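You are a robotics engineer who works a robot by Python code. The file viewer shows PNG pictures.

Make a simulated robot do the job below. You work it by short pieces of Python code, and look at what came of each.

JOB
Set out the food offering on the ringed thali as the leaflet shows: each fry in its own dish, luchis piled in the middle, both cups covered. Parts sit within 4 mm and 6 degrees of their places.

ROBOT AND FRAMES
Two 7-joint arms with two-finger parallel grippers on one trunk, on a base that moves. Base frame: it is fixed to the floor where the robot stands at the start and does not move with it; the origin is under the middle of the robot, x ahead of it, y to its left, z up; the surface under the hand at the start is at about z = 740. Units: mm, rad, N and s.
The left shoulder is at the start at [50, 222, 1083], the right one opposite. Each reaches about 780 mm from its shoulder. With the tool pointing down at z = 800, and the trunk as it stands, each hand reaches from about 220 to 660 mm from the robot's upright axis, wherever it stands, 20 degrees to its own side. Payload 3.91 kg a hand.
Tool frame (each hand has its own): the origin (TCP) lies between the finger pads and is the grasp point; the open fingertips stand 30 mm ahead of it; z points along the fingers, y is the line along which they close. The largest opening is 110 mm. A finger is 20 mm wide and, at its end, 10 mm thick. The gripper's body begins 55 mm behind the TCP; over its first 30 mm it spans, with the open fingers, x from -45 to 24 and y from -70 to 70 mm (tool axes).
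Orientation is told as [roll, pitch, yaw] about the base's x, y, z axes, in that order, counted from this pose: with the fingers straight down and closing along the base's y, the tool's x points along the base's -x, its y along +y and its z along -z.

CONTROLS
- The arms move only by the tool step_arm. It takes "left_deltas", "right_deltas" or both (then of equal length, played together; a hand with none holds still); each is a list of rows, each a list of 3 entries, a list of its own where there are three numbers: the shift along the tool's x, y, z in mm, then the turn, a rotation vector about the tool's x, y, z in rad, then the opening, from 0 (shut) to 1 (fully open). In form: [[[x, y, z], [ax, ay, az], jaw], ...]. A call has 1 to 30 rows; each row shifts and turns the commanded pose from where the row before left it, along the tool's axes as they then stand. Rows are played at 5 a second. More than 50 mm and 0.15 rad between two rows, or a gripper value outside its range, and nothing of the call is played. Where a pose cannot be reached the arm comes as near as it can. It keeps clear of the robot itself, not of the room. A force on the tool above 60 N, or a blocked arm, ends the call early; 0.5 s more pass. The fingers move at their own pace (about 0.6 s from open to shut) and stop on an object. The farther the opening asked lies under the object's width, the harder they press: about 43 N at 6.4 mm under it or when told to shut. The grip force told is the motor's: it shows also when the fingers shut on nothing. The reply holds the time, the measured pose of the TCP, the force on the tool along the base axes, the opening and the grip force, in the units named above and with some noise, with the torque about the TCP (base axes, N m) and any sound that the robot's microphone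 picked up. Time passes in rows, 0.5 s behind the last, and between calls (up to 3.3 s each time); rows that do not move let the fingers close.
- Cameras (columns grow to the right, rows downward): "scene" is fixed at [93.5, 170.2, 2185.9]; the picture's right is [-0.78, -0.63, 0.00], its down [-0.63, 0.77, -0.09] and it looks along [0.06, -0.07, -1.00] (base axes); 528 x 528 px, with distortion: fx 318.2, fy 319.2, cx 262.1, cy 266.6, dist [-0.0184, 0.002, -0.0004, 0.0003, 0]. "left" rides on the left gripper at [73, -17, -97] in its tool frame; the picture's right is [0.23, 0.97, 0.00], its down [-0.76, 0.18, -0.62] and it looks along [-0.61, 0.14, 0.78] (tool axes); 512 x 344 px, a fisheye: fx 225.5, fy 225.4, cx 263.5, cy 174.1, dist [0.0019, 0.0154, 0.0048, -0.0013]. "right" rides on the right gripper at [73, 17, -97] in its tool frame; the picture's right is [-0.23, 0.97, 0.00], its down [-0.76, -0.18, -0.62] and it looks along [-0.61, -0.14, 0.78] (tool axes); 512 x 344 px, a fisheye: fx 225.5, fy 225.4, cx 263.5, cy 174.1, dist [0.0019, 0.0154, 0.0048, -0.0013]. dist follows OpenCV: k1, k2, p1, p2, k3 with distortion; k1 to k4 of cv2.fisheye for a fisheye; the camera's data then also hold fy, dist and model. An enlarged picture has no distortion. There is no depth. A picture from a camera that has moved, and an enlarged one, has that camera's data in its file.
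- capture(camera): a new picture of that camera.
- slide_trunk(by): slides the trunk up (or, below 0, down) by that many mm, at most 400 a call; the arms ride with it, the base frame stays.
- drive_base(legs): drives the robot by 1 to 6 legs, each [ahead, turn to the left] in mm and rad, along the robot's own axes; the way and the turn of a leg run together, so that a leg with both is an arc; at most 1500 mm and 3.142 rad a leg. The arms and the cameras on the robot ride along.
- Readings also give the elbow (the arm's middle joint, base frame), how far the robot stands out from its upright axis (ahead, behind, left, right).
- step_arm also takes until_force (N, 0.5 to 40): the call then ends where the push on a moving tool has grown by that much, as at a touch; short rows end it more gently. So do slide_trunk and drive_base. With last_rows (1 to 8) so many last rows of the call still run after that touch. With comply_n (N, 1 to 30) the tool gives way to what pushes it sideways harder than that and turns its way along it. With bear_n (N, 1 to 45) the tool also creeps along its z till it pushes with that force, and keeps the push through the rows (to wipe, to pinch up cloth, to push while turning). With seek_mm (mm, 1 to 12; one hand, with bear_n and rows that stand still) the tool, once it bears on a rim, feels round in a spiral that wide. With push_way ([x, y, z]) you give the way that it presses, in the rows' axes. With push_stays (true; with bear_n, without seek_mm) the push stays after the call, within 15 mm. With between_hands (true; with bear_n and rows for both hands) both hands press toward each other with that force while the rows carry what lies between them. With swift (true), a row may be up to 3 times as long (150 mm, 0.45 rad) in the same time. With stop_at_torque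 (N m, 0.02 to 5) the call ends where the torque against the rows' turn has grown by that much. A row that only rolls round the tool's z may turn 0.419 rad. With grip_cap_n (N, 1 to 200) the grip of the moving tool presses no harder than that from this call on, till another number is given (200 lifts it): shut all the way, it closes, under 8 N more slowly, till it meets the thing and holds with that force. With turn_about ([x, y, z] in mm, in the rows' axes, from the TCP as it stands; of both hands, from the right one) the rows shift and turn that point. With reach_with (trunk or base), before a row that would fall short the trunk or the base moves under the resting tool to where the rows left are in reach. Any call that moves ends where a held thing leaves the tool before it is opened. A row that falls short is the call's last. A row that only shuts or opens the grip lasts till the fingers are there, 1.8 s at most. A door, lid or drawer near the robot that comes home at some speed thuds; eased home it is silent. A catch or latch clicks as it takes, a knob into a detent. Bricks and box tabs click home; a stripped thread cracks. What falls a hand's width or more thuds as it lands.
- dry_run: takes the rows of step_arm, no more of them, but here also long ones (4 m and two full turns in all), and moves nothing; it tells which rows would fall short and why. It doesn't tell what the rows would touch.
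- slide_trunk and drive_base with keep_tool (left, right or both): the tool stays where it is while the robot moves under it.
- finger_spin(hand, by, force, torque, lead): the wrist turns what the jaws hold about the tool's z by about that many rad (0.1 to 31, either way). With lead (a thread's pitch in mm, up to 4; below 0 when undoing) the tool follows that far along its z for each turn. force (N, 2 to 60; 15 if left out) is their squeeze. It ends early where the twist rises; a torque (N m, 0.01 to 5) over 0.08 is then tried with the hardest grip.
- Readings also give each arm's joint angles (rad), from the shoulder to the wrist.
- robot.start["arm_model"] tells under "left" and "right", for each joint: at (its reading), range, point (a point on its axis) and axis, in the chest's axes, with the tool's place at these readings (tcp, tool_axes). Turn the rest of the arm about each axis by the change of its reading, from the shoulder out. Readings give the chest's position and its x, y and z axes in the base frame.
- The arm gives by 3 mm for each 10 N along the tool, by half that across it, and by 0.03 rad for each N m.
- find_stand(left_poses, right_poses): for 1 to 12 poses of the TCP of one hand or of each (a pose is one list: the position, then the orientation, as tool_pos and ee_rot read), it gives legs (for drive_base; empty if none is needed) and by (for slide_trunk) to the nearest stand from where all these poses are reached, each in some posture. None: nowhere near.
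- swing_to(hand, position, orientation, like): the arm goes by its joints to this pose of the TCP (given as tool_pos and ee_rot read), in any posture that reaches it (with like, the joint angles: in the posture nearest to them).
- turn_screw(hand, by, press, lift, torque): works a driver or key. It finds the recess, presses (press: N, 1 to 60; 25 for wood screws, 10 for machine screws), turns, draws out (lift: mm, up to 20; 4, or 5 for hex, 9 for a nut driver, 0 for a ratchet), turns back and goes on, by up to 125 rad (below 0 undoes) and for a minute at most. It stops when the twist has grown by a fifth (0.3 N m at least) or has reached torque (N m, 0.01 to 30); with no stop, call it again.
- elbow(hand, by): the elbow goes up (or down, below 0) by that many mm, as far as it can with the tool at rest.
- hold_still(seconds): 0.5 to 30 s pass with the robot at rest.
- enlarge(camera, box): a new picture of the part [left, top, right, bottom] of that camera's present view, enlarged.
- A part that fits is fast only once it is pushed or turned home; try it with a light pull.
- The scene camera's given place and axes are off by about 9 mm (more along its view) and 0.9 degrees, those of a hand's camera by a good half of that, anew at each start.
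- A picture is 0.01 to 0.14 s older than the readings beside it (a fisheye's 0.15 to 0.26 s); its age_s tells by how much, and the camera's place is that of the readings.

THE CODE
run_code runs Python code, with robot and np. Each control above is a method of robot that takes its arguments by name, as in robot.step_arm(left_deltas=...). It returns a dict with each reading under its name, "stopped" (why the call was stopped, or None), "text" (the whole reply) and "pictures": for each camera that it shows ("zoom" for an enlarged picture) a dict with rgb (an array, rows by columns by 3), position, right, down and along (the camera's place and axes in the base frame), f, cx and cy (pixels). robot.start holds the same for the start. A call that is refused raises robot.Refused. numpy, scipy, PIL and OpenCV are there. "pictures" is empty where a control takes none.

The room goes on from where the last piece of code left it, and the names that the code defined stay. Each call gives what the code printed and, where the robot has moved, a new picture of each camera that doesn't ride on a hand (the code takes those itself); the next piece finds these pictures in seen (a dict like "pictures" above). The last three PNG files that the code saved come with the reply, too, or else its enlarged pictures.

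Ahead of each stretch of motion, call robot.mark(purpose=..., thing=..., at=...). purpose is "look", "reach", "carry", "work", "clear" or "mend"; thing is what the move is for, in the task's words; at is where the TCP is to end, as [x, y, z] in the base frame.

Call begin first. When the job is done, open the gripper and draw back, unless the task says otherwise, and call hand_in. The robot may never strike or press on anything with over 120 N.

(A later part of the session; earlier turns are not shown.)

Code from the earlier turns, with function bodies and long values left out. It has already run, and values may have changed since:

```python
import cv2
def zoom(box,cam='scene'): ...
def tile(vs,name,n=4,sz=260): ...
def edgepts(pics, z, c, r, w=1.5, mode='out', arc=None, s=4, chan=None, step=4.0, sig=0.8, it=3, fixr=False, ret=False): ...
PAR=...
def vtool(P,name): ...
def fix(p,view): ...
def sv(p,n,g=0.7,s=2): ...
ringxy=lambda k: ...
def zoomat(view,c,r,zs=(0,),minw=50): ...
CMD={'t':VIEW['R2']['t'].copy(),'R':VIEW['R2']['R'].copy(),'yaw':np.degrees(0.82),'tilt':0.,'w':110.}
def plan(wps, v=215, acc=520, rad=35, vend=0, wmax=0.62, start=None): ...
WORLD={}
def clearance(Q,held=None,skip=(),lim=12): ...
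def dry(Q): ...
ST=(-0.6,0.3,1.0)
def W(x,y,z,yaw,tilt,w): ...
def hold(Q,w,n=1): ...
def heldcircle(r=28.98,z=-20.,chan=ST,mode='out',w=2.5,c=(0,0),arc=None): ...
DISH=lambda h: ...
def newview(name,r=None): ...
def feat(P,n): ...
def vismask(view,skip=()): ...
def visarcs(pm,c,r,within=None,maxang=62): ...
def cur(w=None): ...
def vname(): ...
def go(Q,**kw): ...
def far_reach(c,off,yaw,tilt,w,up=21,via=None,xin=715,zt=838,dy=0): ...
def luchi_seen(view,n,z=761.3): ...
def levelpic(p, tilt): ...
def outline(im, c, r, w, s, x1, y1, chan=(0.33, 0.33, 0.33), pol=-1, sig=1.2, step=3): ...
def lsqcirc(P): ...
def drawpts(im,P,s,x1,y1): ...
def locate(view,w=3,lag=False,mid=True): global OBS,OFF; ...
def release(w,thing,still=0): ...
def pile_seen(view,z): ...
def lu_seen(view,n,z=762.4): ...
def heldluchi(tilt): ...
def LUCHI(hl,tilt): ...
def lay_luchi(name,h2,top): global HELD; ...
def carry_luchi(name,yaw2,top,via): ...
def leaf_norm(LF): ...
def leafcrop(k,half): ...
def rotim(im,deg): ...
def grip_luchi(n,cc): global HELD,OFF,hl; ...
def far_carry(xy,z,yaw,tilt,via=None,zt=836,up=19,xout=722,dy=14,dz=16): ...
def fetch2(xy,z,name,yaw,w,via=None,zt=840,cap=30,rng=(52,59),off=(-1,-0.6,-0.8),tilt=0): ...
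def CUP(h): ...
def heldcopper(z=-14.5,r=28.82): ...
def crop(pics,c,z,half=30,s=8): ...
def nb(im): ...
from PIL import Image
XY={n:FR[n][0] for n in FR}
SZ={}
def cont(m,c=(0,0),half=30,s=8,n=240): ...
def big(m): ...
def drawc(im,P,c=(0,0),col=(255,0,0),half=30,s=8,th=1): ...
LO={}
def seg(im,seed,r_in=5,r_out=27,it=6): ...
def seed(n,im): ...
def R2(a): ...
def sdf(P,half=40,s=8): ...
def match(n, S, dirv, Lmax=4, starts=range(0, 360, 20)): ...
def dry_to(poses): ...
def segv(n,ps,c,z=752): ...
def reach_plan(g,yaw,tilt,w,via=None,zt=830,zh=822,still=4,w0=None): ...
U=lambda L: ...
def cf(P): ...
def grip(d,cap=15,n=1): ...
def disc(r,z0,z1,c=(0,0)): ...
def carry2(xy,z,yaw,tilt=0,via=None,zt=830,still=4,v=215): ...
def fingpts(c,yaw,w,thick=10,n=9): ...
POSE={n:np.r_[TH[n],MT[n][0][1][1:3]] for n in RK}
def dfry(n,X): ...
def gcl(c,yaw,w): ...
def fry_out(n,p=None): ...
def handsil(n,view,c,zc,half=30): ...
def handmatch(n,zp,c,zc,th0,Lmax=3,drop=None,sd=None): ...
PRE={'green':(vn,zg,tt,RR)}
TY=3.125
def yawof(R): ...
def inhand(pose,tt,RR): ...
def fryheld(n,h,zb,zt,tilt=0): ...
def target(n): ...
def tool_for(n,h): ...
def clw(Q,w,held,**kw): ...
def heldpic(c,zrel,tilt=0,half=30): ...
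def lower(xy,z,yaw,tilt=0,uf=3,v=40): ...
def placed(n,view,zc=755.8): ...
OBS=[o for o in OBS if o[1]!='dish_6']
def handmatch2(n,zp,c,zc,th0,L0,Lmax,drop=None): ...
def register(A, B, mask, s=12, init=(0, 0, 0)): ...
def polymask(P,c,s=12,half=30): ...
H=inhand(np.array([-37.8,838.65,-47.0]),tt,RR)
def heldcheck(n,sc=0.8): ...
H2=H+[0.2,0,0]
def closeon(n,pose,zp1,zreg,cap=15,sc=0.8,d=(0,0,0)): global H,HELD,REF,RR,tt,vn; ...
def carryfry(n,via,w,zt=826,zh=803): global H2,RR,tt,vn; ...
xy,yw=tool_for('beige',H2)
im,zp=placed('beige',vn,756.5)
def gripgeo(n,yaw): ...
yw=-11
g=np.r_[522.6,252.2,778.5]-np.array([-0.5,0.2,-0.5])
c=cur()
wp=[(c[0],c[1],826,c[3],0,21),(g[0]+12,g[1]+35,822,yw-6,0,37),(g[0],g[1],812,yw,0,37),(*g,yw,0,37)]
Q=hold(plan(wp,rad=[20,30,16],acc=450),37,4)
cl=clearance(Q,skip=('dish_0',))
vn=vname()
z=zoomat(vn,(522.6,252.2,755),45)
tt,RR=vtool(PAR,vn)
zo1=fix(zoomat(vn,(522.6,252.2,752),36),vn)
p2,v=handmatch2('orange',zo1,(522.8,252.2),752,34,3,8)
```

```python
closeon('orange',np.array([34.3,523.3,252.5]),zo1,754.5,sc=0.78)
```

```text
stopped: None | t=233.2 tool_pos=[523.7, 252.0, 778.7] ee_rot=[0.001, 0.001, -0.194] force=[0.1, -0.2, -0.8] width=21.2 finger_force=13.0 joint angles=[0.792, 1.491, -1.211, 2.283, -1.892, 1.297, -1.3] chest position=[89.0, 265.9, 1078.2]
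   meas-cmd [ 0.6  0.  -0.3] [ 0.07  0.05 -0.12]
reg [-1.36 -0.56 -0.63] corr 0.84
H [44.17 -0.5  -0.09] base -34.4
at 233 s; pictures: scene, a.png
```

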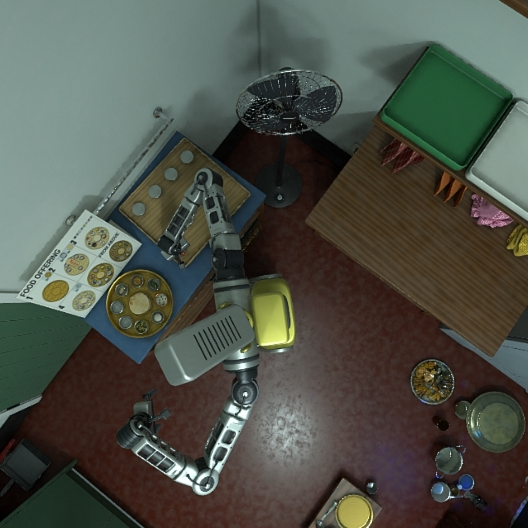

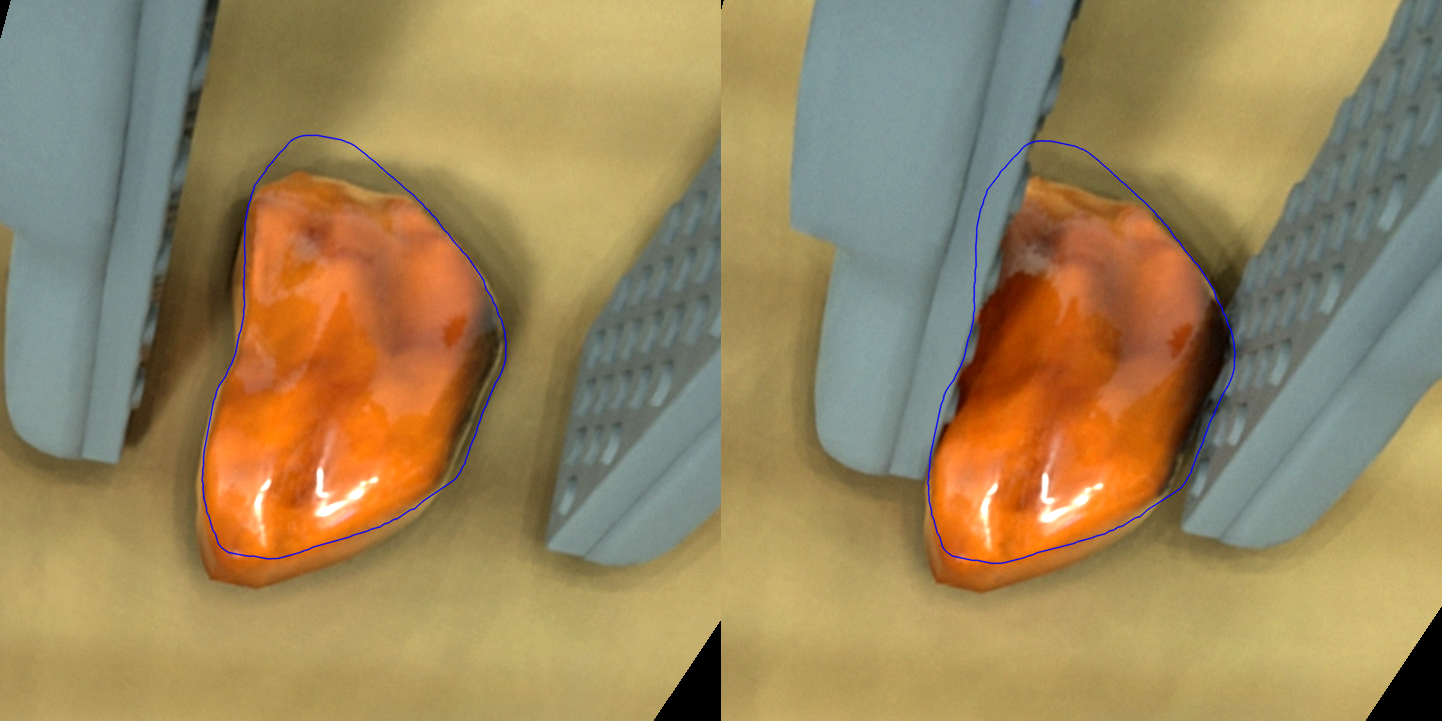

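```python
carryfry('orange',[],22,zt=826)
print(PAR['dish_1'],ringxy(1))
```

```text
18 {'dish_1': (6.1, 17), 'floor': (3.1, 0)} every row is in reach
stopped: None | t=237.0 tool_pos=[591.5, 625.0, 803.5] ee_rot=[-0.002, 0.0, -0.719] force=[0.0, 0.2, 0.1] width=21.2 finger_force=12.2 joint angles=[1.311, 0.099, -1.197, 0.599, -1.997, 1.548, -1.145] chest position=[89.0, 265.9, 1078.2]
   meas-cmd [1.9 0.5 0.5] [-0.09  0.08 -0.15]
[('mid', 0.17), ('dish_1', 0.07), ('dish_2', 0.35)]
OFF [2.14 1.58 0.45] [-0.06  0.08 -0.16]
[591.71 626.09 803.45] -41.198906288174335
reg [ 1.01  0.04 -0.23] corr 0.46
[589.35 626.14] [590.11 624.8 ]
at 237 s; pictures: scene, a.png, b.png
```

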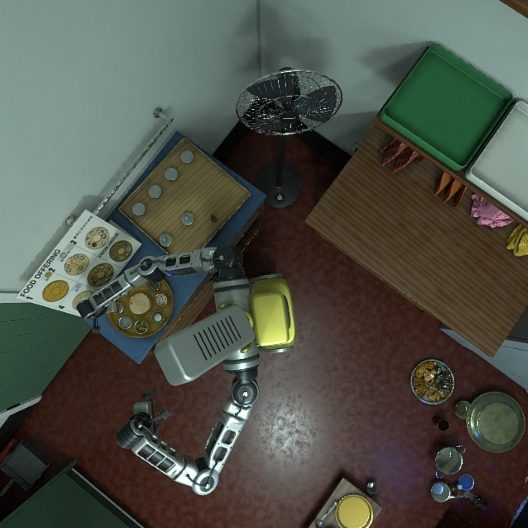

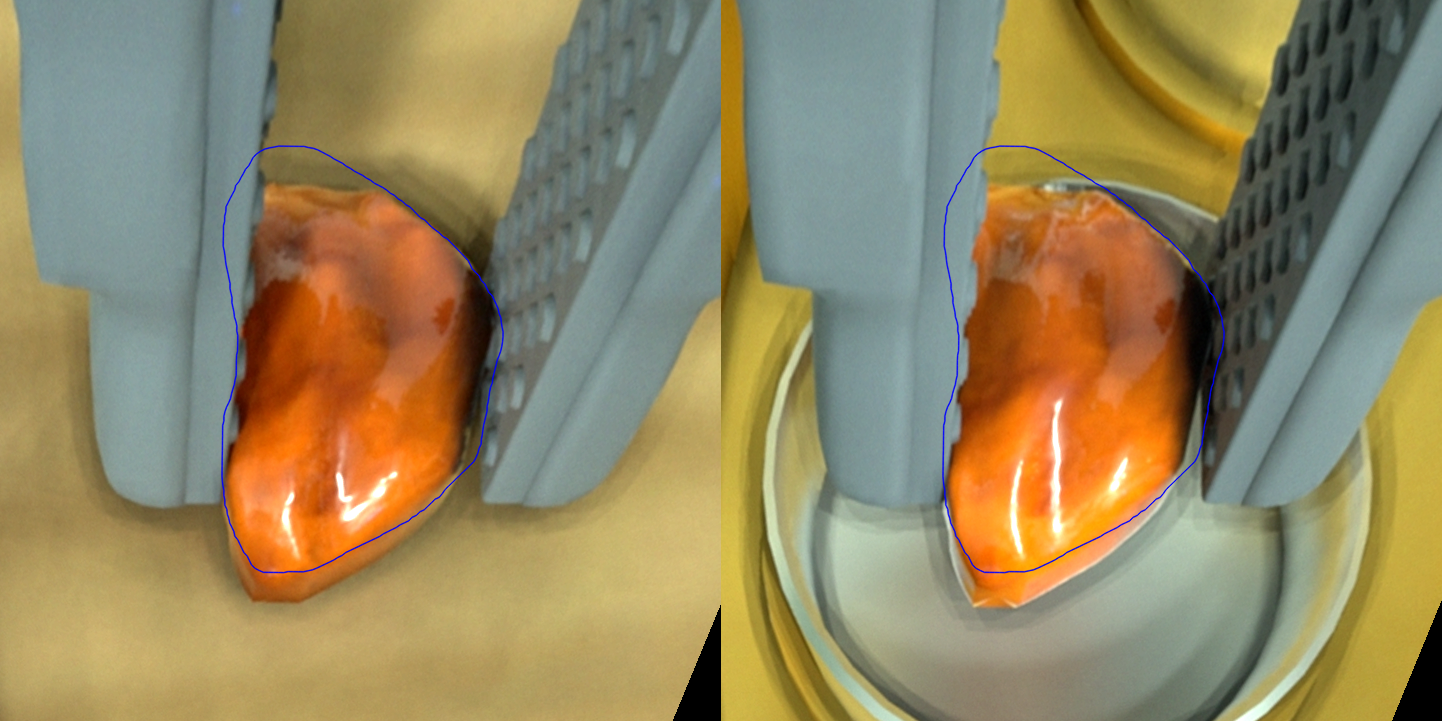

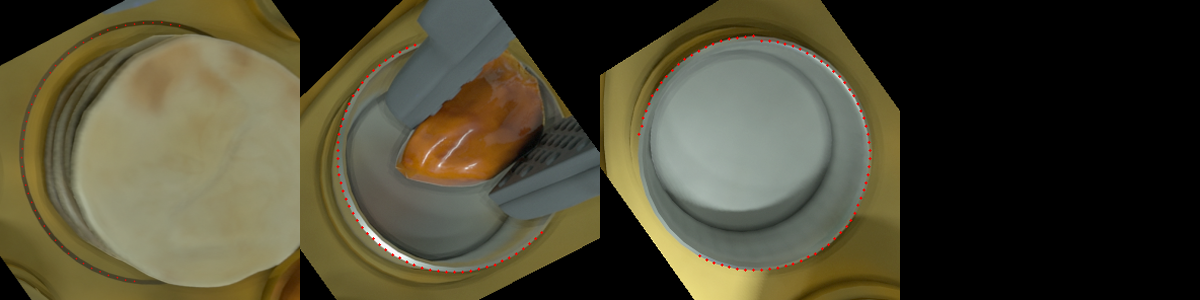

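```python
H2=H+[0.7,0,-0.2]; yw=TY-H2[0]; xy=PAR['dish_1']+0.5*(ringxy(1)-PAR['dish_1'])
r=lower(xy,788.8,yw,0,uf=2.5)
r=release(25.2,'orange fry',still=3); HELD=None
vn=vname(); vs=locate(vn); tt,RR=vtool(PAR,vn); print(tt,yawof(RR))
im,zp=placed('orange',vn,756.5); Image.fromarray(im).save('/tmp/a.png')
p3,v=handmatch2('orange',zp,ringxy(1),755.3,3,3,8); print(ringxy(1),PAR['dish_1'])
A=crop([zo1],(523.3,252.5),754.5,s=12); B=crop([zp],ringxy(1),757.8,s=12)
x=register(A,B,polymask(LO['orange']@R2(34.3).T*0.75,(0,0)),init=(-31,0,0)); print('theta now',34.3+x[0])
def redish(n,view):
    f=fix(zoomat(view,(*PAR[n],760),38),view); c_,r_=feat(PAR,n)
    arcs,uv=visarcs(vismask(view,skip=(n,)),c_,r_,None)
    q,P,v=edgepts([f],c_[2],PAR[n],r_,w=3,mode='out',arc=arcs,chan=ST,fixr=True,it=4); print(n,q,'was',PAR[n]); return q[:2]
redish('dish_1',vn)
```

```text
move [ -1.98  -0.62 -14.65  -0.54]
stopped: None | t=238.3 tool_pos=[588.5, 625.5, 787.4] ee_rot=[-0.004, 0.0, -0.729] force=[-0.3, 0.1, -0.3] width=21.2 finger_force=12.0 joint angles=[1.292, 0.087, -1.206, 0.578, -2.002, 1.518, -1.143] chest position=[89.0, 265.9, 1078.2]
   meas-cmd [ 0.9  1.6 -1. ] [-0.17  0.15 -0.18]
stopped: None | t=239.5 tool_pos=[588.5, 625.6, 787.6] ee_rot=[-0.004, 0.0, -0.729] force=[0.6, 0.1, -0.1] width=24.8 finger_force=0.0 joint angles=[1.292, 0.087, -1.206, 0.578, -2.002, 1.518, -1.143] chest position=[89.0, 265.9, 1078.2]
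   meas-cmd [ 0.9  1.7 -0.8] [-0.17  0.15 -0.18]
[('mid', 0.13), ('dish_1', 0.17), ('dish_2', 0.31)]
OFF [2.31 2.39 0.06] [-0.11  0.11 -0.04]
[589.9  626.29 788.41] -41.63304057410619
orange rms 0.68 [  3.7 589.2 626.4   4.   -0.9]
[590.11 624.8 ] [589.35 626.14]
reg [-29.74  -0.76   1.68] corr 0.36
theta now 4.556694078697053
dish_1 [589.33 625.96  28.93  58.  ] was [589.35 626.14]
at 240 s; pictures: scene, a.png
```

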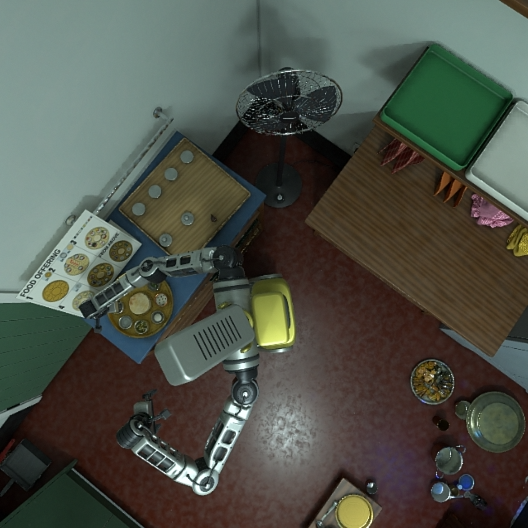

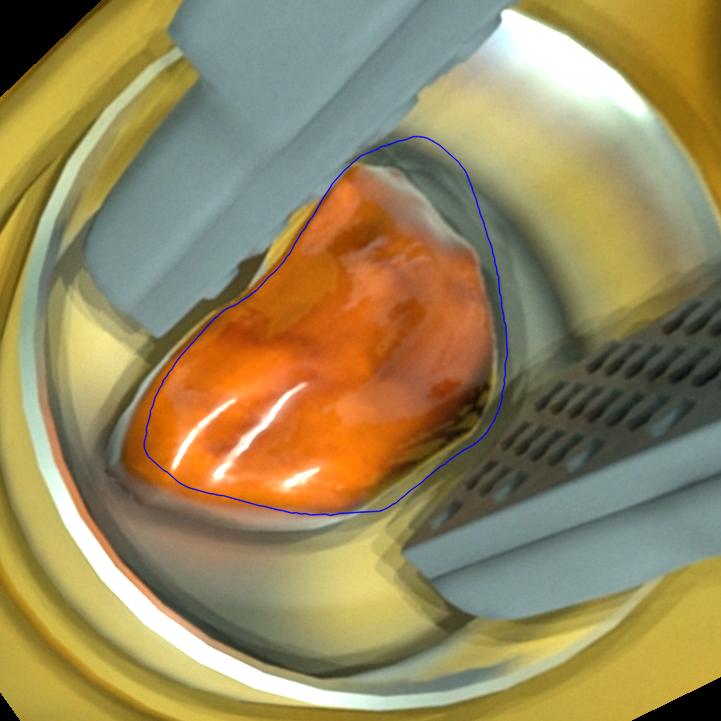

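```python
POSE['purple']=np.array([-21.2,513.8,41.9]); yw=-2; gc=POSE['purple'][1:]+R2(yw)@[-4.5,3.1]; WORLD['purple']=(*gc,13,756)
g=np.r_[gc,778.2]-np.array([-0.5,0.3,-0.4])
c=cur(); wp=[(c[0],c[1],826,c[3],0,25.2),(540,190,824,-10,0,39),(g[0],g[1],816,yw,0,40),(*g,yw,0,40)]
Q=hold(plan(wp,rad=[20,90,20],acc=450),40,4); cl=clearance(Q,skip=('dish_1',)); print(len(Q),cl,dry(Q),Q[:4].round(1))
assert all(v[0]>3 for v in cl.values()) and dry(Q).startswith('every row')
robot.mark(purpose='reach',thing='purple fry',at=[float(gc[0]),float(gc[1]),778.2])
r=go(Q)
vn=vname(); newview(vn); z=zoomat(vn,(512,43,755),45); sv(z,'/tmp/a.png',s=1.5); tt,RR=vtool(PAR,vn); print(tt,yawof(RR))
zp1=fix(zoomat(vn,(513,42,752),36),vn); PRE['purple']=(vn,zp1,tt,RR)
p2,v=handmatch2('purple',zp1,(513.8,41.9),750.5,-21,3,8); Image.fromarray(cv2.resize(v,None,fx=1.5,fy=1.5)).save('/tmp/b.png')
```

```text
23 {'purple': (6.7, 17), 'floor': (3.9, 22)} every row is in reach [[587.6 623.9 798.9 -41.6   0.   25.2]
 [587.1 619.3 820.5 -41.3   0.   25.3]
 [584.4 594.9 825.9 -39.5   0.   26.1]
 [580.  555.  825.7 -36.6   0.   27.4]]
stopped: stopped in row 21 (right hand): the force on the tool passed its limit at 62 N (the readings are from after the stop); the commanded pose is now the measured one | t=244.4 tool_pos=[510.7, 44.1, 801.3] ee_rot=[0.004, -0.01, -0.035] force=[0.1, 0.3, 5.6] width=31.5 finger_force=0.1 joint angles=[0.721, 2.264, -1.578, 2.347, -1.677, 0.712, -2.155] chest position=[88.7, 266.0, 1078.1]
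   meas-cmd [ 0.8 -0.8 22.7] [ 0.21 -0.58 -0.  ]
RESYNC
[510.91  43.71 801.76] -2.0086936163377516
purple rms 1.0 [-26.2 514.   41.2   1.6   1.3]
at 244 s; hardest force stop 62 N; pictures: scene, a.png, b.png
```

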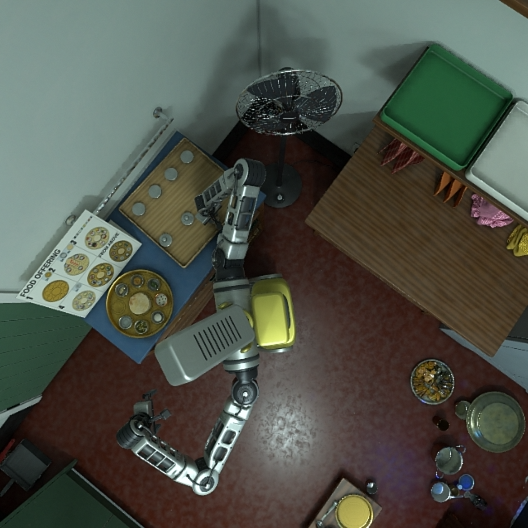

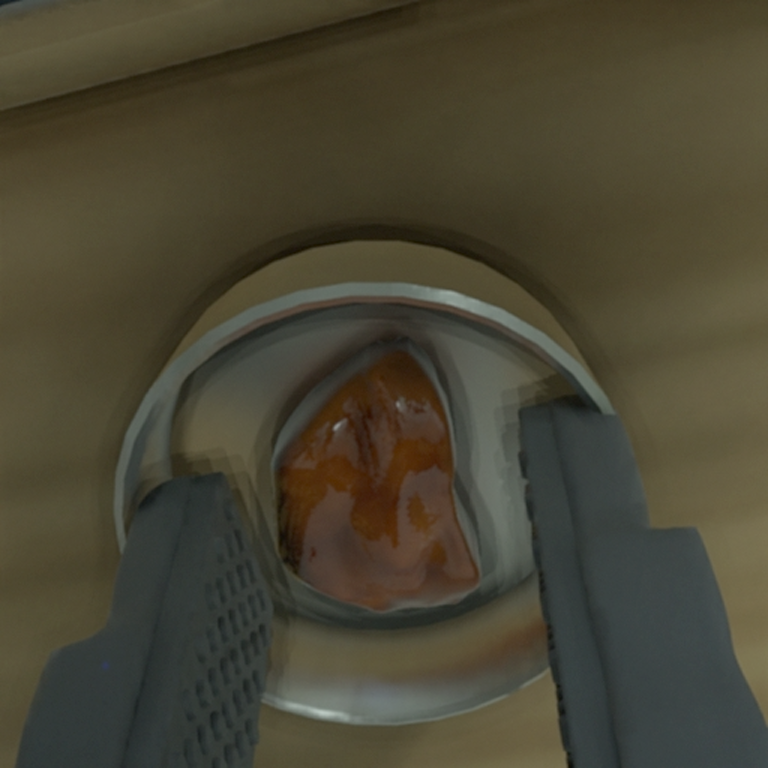

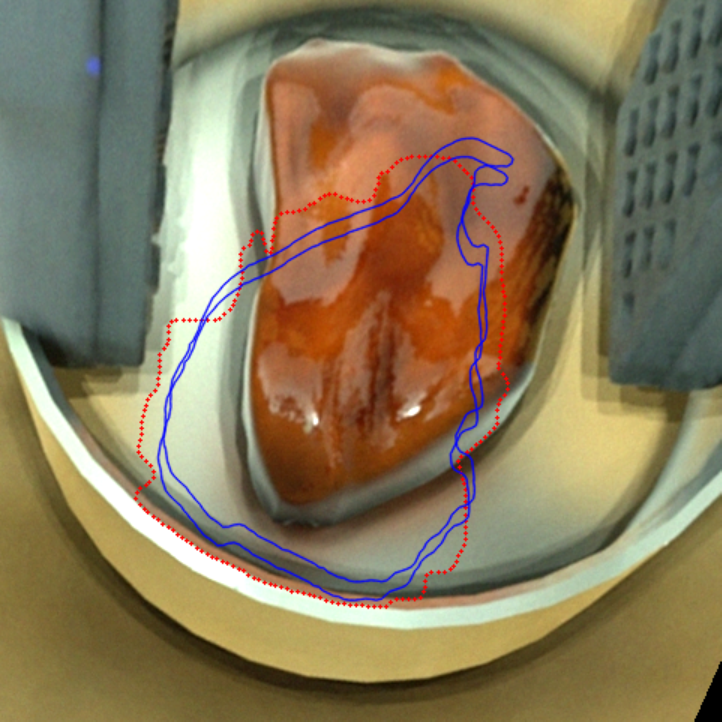

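```python
print(r['text']); print(CMD)
hc=heldcircle(r=28.95,z=-25.,c=(0,0),arc=None)
Image.fromarray(hc[2]).save('/tmp/a.png')
zs=fix(zoom([95,262,183,350]),'S'); im=nb(crop([zs],PAR['th'][:2],760,half=165,s=3)); Image.fromarray(im).save('/tmp/b.png')
p_=robot.capture(camera='right')['pictures']['right']; sv(p_,'/tmp/c.png',s=2)
```

```text
t: 244.4
left_tool_pos: [156.7, 725.4, 1032.1]
left_ee_rot: [-0.002, -0.001, 0.821]
left_force: [-0.1, -0.1, -0.2]
left_mean force: [0.53, -0.36, 0.5]
left_moment: [-0.02, 0.02, -0.02]
left_width: 110.2
left_finger_force: 0.2
left_joint angles: [1.663, 1.03, -1.176, 1.934, -1.344, 1.99, -2.18]
left_elbow: [-103.7, 744.5, 1105.1]
right_tool_pos: [510.7, 44.1, 801.3]
right_ee_rot: [0.004, -0.01, -0.035]
right_force: [0.1, 0.3, 5.6]
right_mean force: [-1.57, 0.18, 61.13]
right_moment: [-0.03, -0.04, 0.0]
right_width: 31.5
right_finger_force: 0.1
right_joint angles: [0.721, 2.264, -1.578, 2.347, -1.677, 0.712, -2.155]
right_elbow: [382.1, -97.1, 1209.1]
right joints allow a turn about the tool's z of: [5.236, -0.873]
trunk travel left (down, up): [-321.0, 162.0]
robot x, y, heading: [90.1, 266.7, 0.819]
stands out: [430.0, 293.0, 537.0, 521.0]
chest position: [88.7, 266.0, 1078.1]
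chest axes: [[0.6824, 0.731, 0.0001], [-0.731, 0.6824, -0.0004], [-0.0004, 0.0002, 1.0]]
stops so far: 2, the hardest at 62 N
stopped in row 21 (right hand): the force on the tool passed its limit at 62 N (the readings are from after the stop); the commanded pose is now the measured one
{'t': array([510.94,  43.61, 801.73]), 'R': array([[-1.  ,  0.03,  0.01],
       [ 0.03,  1.  ,  0.  ],
       [-0.01,  0.  , -1.  ]]), 'yaw': np.float64(-2.0053522829578805), 'tilt': np.float64(0.5729577951308238), 'w': np.float64(40.0)}
held level [  0.19  -1.67 -27.19] rms 0.23 | free [ -0.7   -1.27 -25.25] tilt [ 2.  -0.6] rms 0.1 61
at 244 s; pictures: a.png, b.png, c.png
```

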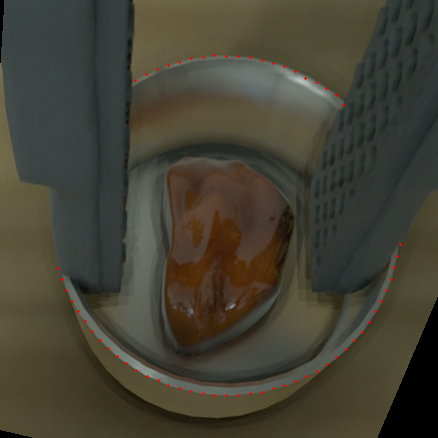

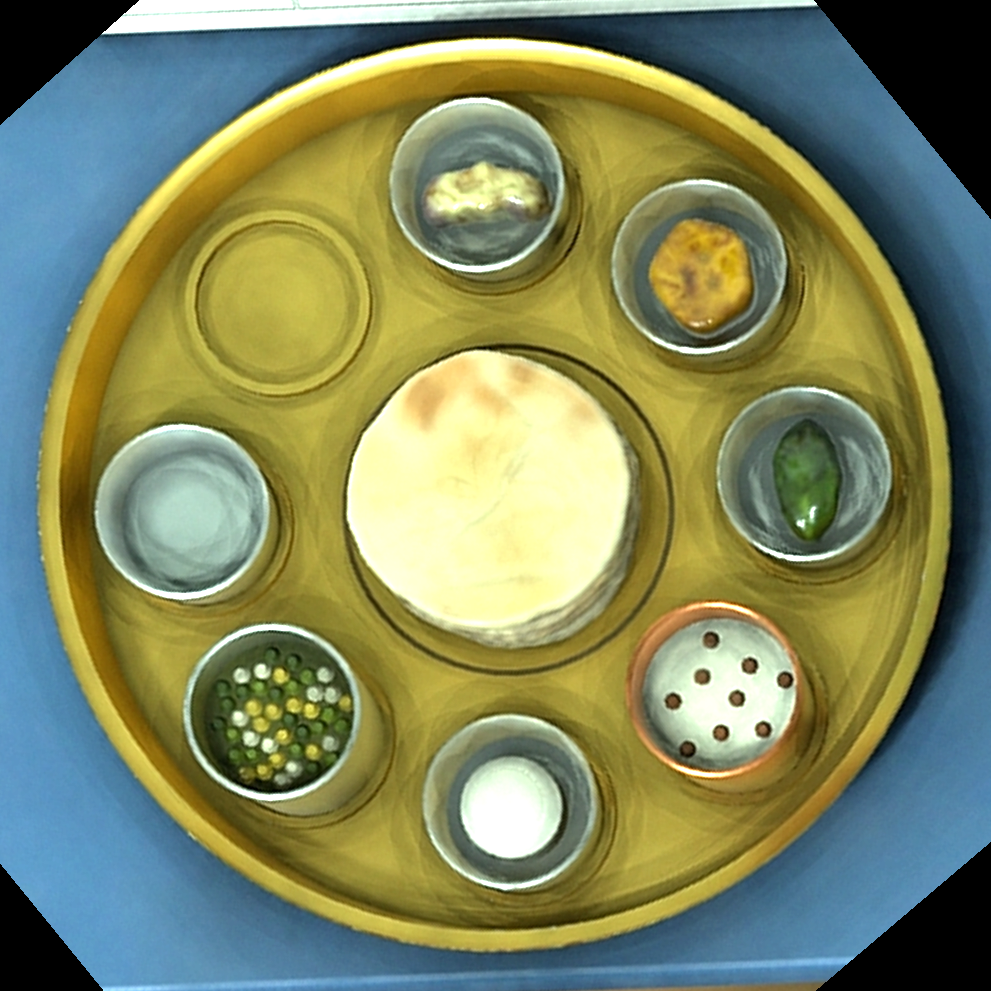

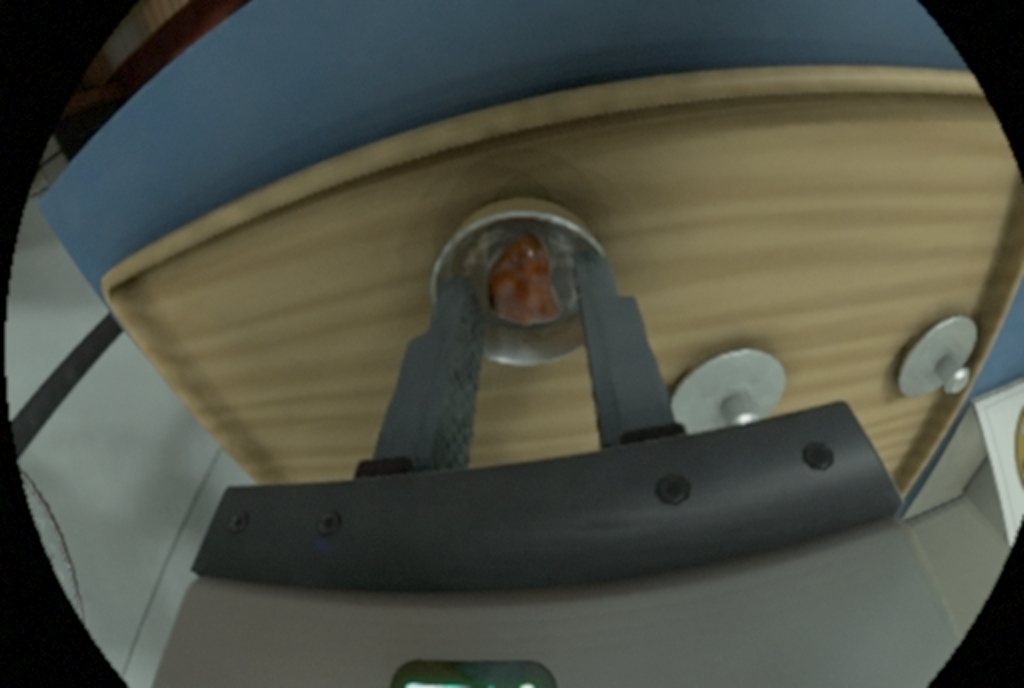

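```python
hd0=hc
robot.mark(purpose='mend',thing='dish with the orange fry',at=[float(CMD['t'][0]),float(CMD['t'][1]),814.0])
CMD['w']=36.0; e=cur(36); e[2]+=13; e[4]=0
Q=hold(plan([e],v=45,acc=150),36,3); Q[:,5]=36; print(Q.round(1))
r=go(Q)
hc=heldcircle(r=28.95,z=-26.,c=(0,-1)); Image.fromarray(hc[2]).save('/tmp/a.png')
vn=vname(); newview(vn); z=zoomat(vn,(505,43,765),50); sv(z,'/tmp/b.png',s=1.5)
```

```text
[[510.9  43.6 805.7  -2.    0.4  36. ]
 [510.9  43.6 811.8  -2.    0.1  36. ]
 [510.9  43.6 814.7  -2.    0.   36. ]
 [510.9  43.6 814.7  -2.    0.   36. ]
 [510.9  43.6 814.7  -2.    0.   36. ]
 [510.9  43.6 814.7  -2.    0.   36. ]]
stopped: None | t=245.8 tool_pos=[510.7, 44.5, 814.3] ee_rot=[-0.007, 0.006, -0.036] force=[0.8, 0.1, -0.3] width=31.3 finger_force=0.1 joint angles=[0.717, 2.299, -1.527, 2.358, -1.607, 0.759, -2.199] chest position=[89.0, 265.9, 1078.2]
   meas-cmd [-0.2  0.9 -0.4] [-0.39  0.36 -0.06]
held level [  0.15  -1.55 -27.  ] rms 0.23 | free [ -0.63  -1.24 -25.26] tilt [ 1.9 -0.6] rms 0.08 63
at 246 s; pictures: scene, a.png, b.png
```

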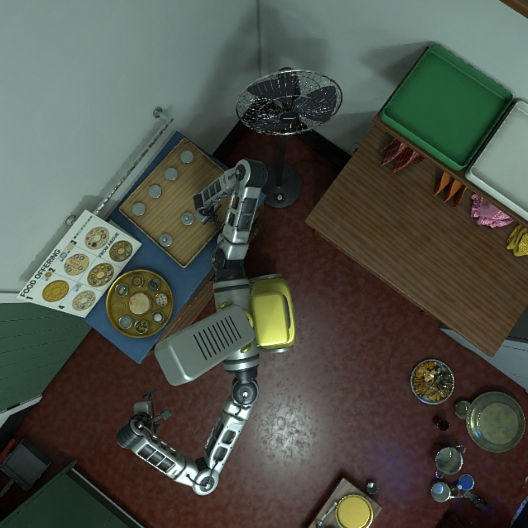

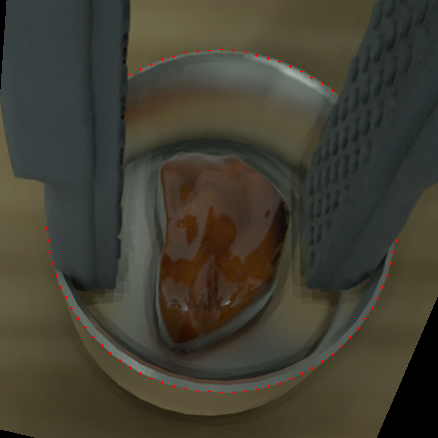

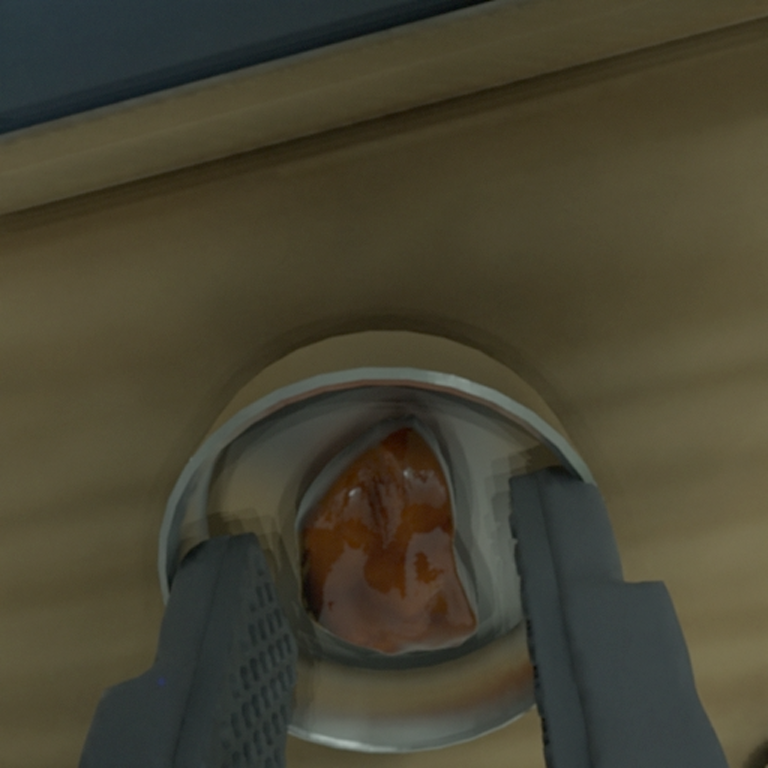

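```python
HELD=disc(29,25,43.5,(0.6,-1.25)); WORLD.pop('dish_1'); DISH1=PAR.pop('dish_1'); OBS=[o for o in OBS if o[1]!='dish_1']
WORLD['purple']=(512,43,20,758)
yw=-41.6; hx=np.array([-0.6,-1.25]); xy=ringxy(1)-R2(yw)@hx-[2.1,1.8]
c=cur(); wp=[(c[0]+2,c[1]+10,828,c[3],0,36),(548,200,828,-13,0,36),(xy[0],xy[1],828,yw,0,36),(xy[0],xy[1],798,yw,0,36)]
Q=hold(plan(wp,rad=[12,90,22],v=190,acc=320),36,4); Q[:,5]=36; cl=clw(Q,31.5,HELD); print(len(Q),cl,dry(Q))
assert all(v[0]>5 for v in cl.values()) and dry(Q).startswith('every row')
robot.mark(purpose='mend',thing='dish with the orange fry',at=[float(ringxy(1)[0]),float(ringxy(1)[1]),787.5])
r=go(Q)
vn=vname(); vs=locate(vn); tt,RR=vtool(PAR,vn); print(tt,yawof(RR))
hc=heldcircle(r=28.95,z=-26.,c=(0,-1)); tile(vs+[hc[2]],'/tmp/b.png',n=4,sz=400)
zs=fix(zoom([204,210,222,228]),'S'); tile([nb(crop([q],XY['purple'],752)) for q in (SZ['purple'],zs)],'/tmp/a.png',n=2,sz=481)
```

```text
24 {'floor': (9.8, 23)} every row is in reach
stopped: None | t=250.7 tool_pos=[589.7, 623.5, 795.7] ee_rot=[-0.003, 0.005, -0.727] force=[0.0, -0.4, -0.9] width=30.8 finger_force=0.1 joint angles=[1.276, 0.098, -1.133, 0.611, -2.063, 1.553, -1.143] chest position=[89.3, 266.7, 1079.3]
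   meas-cmd [ 0.4 -0.  -2.3] [ 0.06  0.33 -0.05]
[('mid', 0.2), ('dish_2', 0.31)]
OFF [ 1.37  0.77 -2.24] [ 0.09  0.24 -0.04]
[590.66 624.31 795.76] -41.63661844615196
held level [  0.31  -1.57 -27.8 ] rms 0.23 | free [ -0.48  -1.13 -26.  ] tilt [2.  0.4] rms 0.08 62
at 251 s; pictures: scene, b.png, a.png
```

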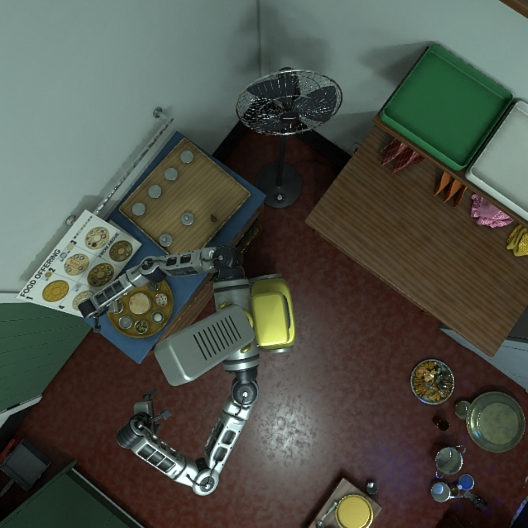

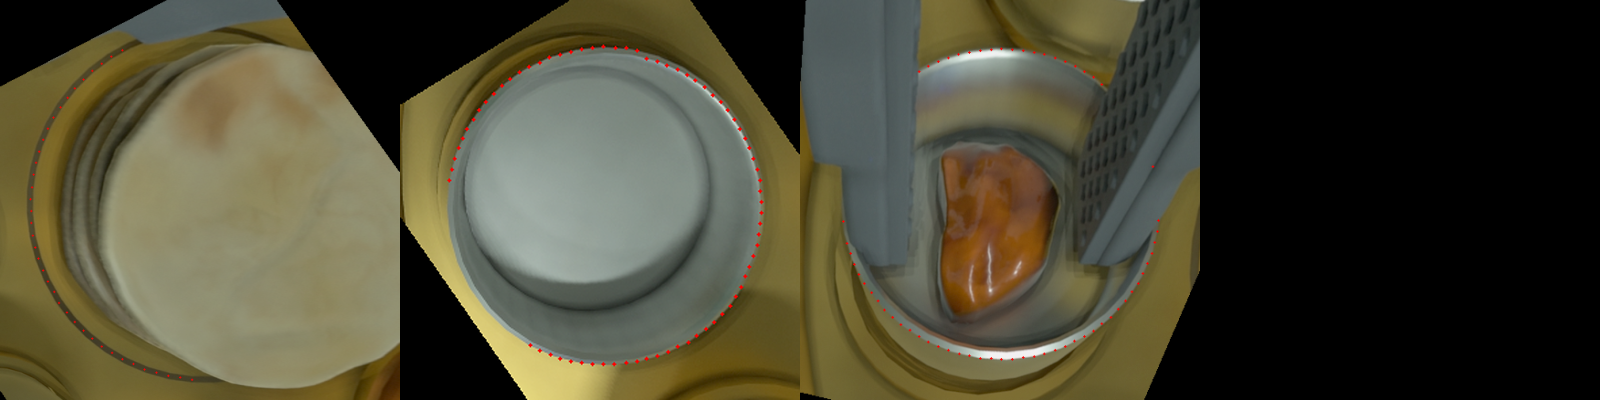

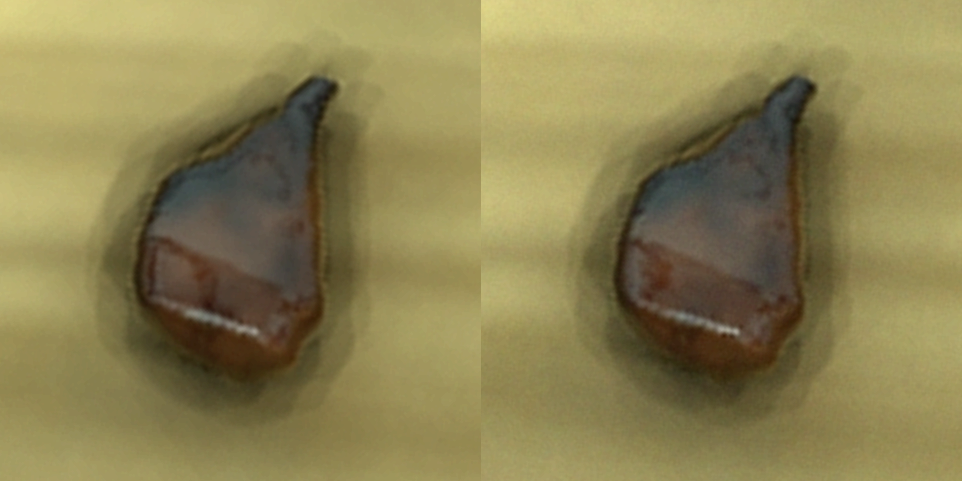

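```python
dc=tt[:2]+R2(yawof(RR))@hc[1][:2]; print('dish',dc,ringxy(1))
zq=fix(zoomat(vn,(*dc,764),36),vn)
p3,v=handmatch2('orange',zq,dc,763,3,3,8)
A=crop([zp],(589.2,626.4),757.8,s=12); B=crop([zq],dc,765.5,s=12)
x=register(A,B,polymask(LO['orange']@R2(3.7).T*0.78,(0,0)))
A0=crop([zo1],(523.3,252.5),754.5,s=12); x0=register(A0,B,polymask(LO['orange']@R2(34.3).T*0.75,(0,0)),init=(-31,0,0)); print(34.3+x0[0])
tile([nb(A),nb(B),v],'/tmp/a.png',n=3,sz=600)
```

```text
dish [589.55 623.78] [590.11 624.8 ]
orange rms 0.67 [  2.6 588.4 623.8   4.1  -1. ]
reg [ 0.51 -0.84 -0.19] corr 0.94
reg [-29.41  -0.66  -0.23] corr 0.39
4.894579253510955
at 251 s; pictures: a.png
```

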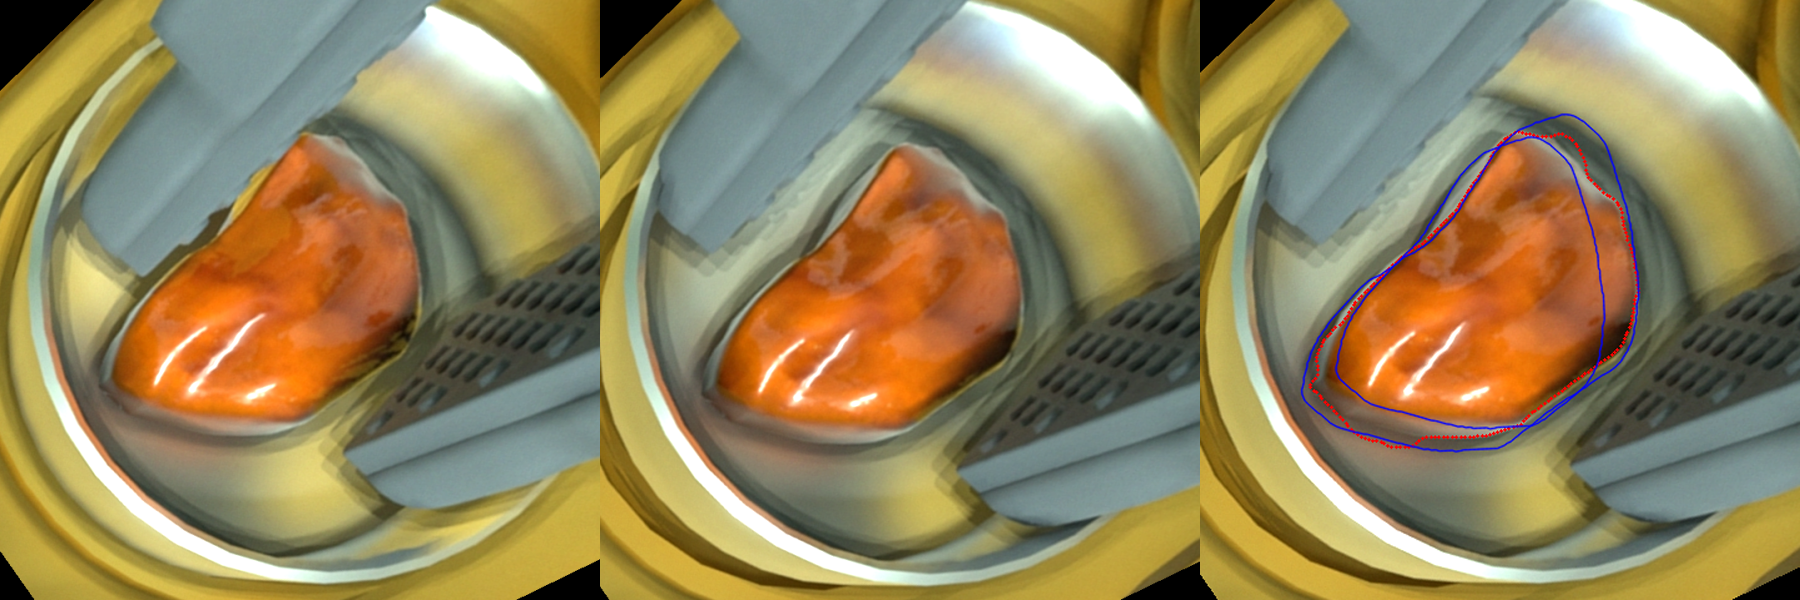

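```python
yw=yawof(RR)-1.0; xy=ringxy(1)+[0.3,0]-R2(yw)@hc[1][:2]
w_=W(xy[0],xy[1],787.9,yw-(yawof(RR)-CMD['yaw']),0,36); print('move',(np.array(w_)-cur()).round(2))
mid=(w_[0],w_[1],CMD['t'][2]-2,w_[3],0,36)
Q=hold(plan([mid,w_],v=25,acc=120,rad=2),36,3); Q[:,5]=36
r=go(Q,until_force=4); print(r.get('right_mean force'))
vn=vname(); vs=locate(vn); tt,RR=vtool(PAR,vn); print(tt,yawof(RR))
hc=heldcircle(r=28.95,z=-26.,c=(0,-1)); print('dish',tt[:2]+R2(yawof(RR))@hc[1][:2],tt[2]+hc[1][2],ringxy(1))
z=zoomat(vn,(*ringxy(1),757),42); sv(z,'/tmp/a.png',s=1.5)
```

```text
move [ 0.87  1.01 -7.86 -1.    0.    0.  ]
stopped: None | t=252.1 tool_pos=[591.2, 624.2, 788.6] ee_rot=[-0.004, 0.001, -0.746] force=[-0.8, 0.6, 1.1] width=30.8 finger_force=0.1 joint angles=[1.272, 0.082, -1.136, 0.572, -2.066, 1.534, -1.141] chest position=[89.2, 266.6, 1079.3]
   meas-cmd [ 1.  -0.3 -1.5] [-0.13  0.2  -0.14]
[-0.02, -0.2, 1.17]
[('mid', 0.2), ('dish_2', 0.32)]
OFF [ 1.29  0.59 -1.38] [-0.03  0.13 -0.06]
[591.44 625.14 788.76] -42.66313055340557
held level [  0.37  -1.63 -27.89] rms 0.21 | free [ -0.41  -1.16 -26.13] tilt [1.9 0.5] rms 0.09 60
dish [590.34 624.56] 762.6318879325161 [590.11 624.8 ]
at 252 s; pictures: scene, a.png
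```

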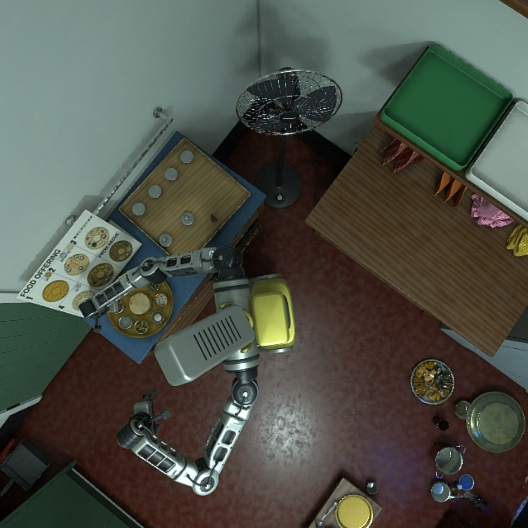

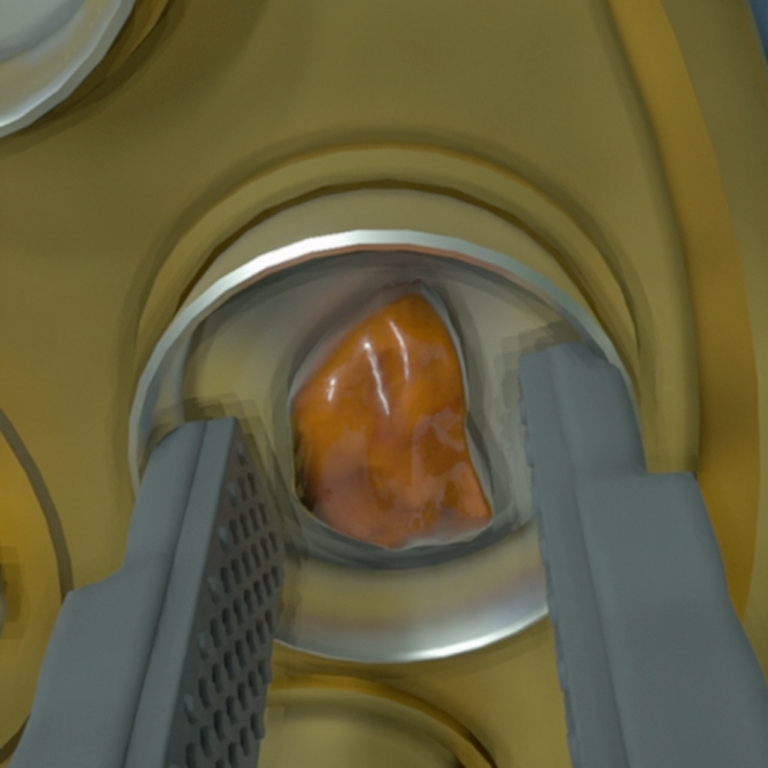

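```python
r=release(25.0,'dish with the orange fry',still=3); HELD=None
vn=vname(); vs=locate(vn); tt,RR=vtool(PAR,vn); print(tt,yawof(RR))
hc=heldcircle(r=28.95,z=-26.,c=(0,-1)); dc=tt[:2]+R2(yawof(RR))@hc[1][:2]; print('dish',dc,tt[2]+hc[1][2],ringxy(1))
z=zoomat(vn,(*ringxy(1),757),42); sv(z,'/tmp/a.png',s=1.5)
im,zp4=placed('orange',vn,756.5); Image.fromarray(im).save('/tmp/b.png')
x=register(crop([zp],(589.2,626.4),757.8,s=12),crop([zp4],ringxy(1),757.8,s=12),polymask(LO['orange']@R2(3.7).T*0.78,(0,0)))
```

```text
stopped: None | t=253.5 tool_pos=[590.9, 624.5, 788.4] ee_rot=[-0.002, 0.001, -0.746] force=[-1.7, 1.5, 2.8] width=24.7 finger_force=0.1 joint angles=[1.272, 0.082, -1.138, 0.574, -2.066, 1.532, -1.14] chest position=[89.1, 266.6, 1079.3]
   meas-cmd [ 0.7 -0.  -1.7] [-0.05  0.12 -0.14]
[('mid', 0.19), ('dish_2', 0.29)]
OFF [ 0.96  0.9  -1.42] [ 0.02  0.04 -0.08]
[591.11 625.45 788.72] -42.681593946682
held level [  2.64  -2.2  -26.69] rms 0.22 | free [  1.85  -2.25 -25.28] tilt [1.8 1.7] rms 0.27 47
dish [590.94 622.54] 763.442753773617 [590.11 624.8 ]
reg [ 3.97  1.4  -1.58] corr 0.91
at 254 s; pictures: scene, a.png, b.png
```

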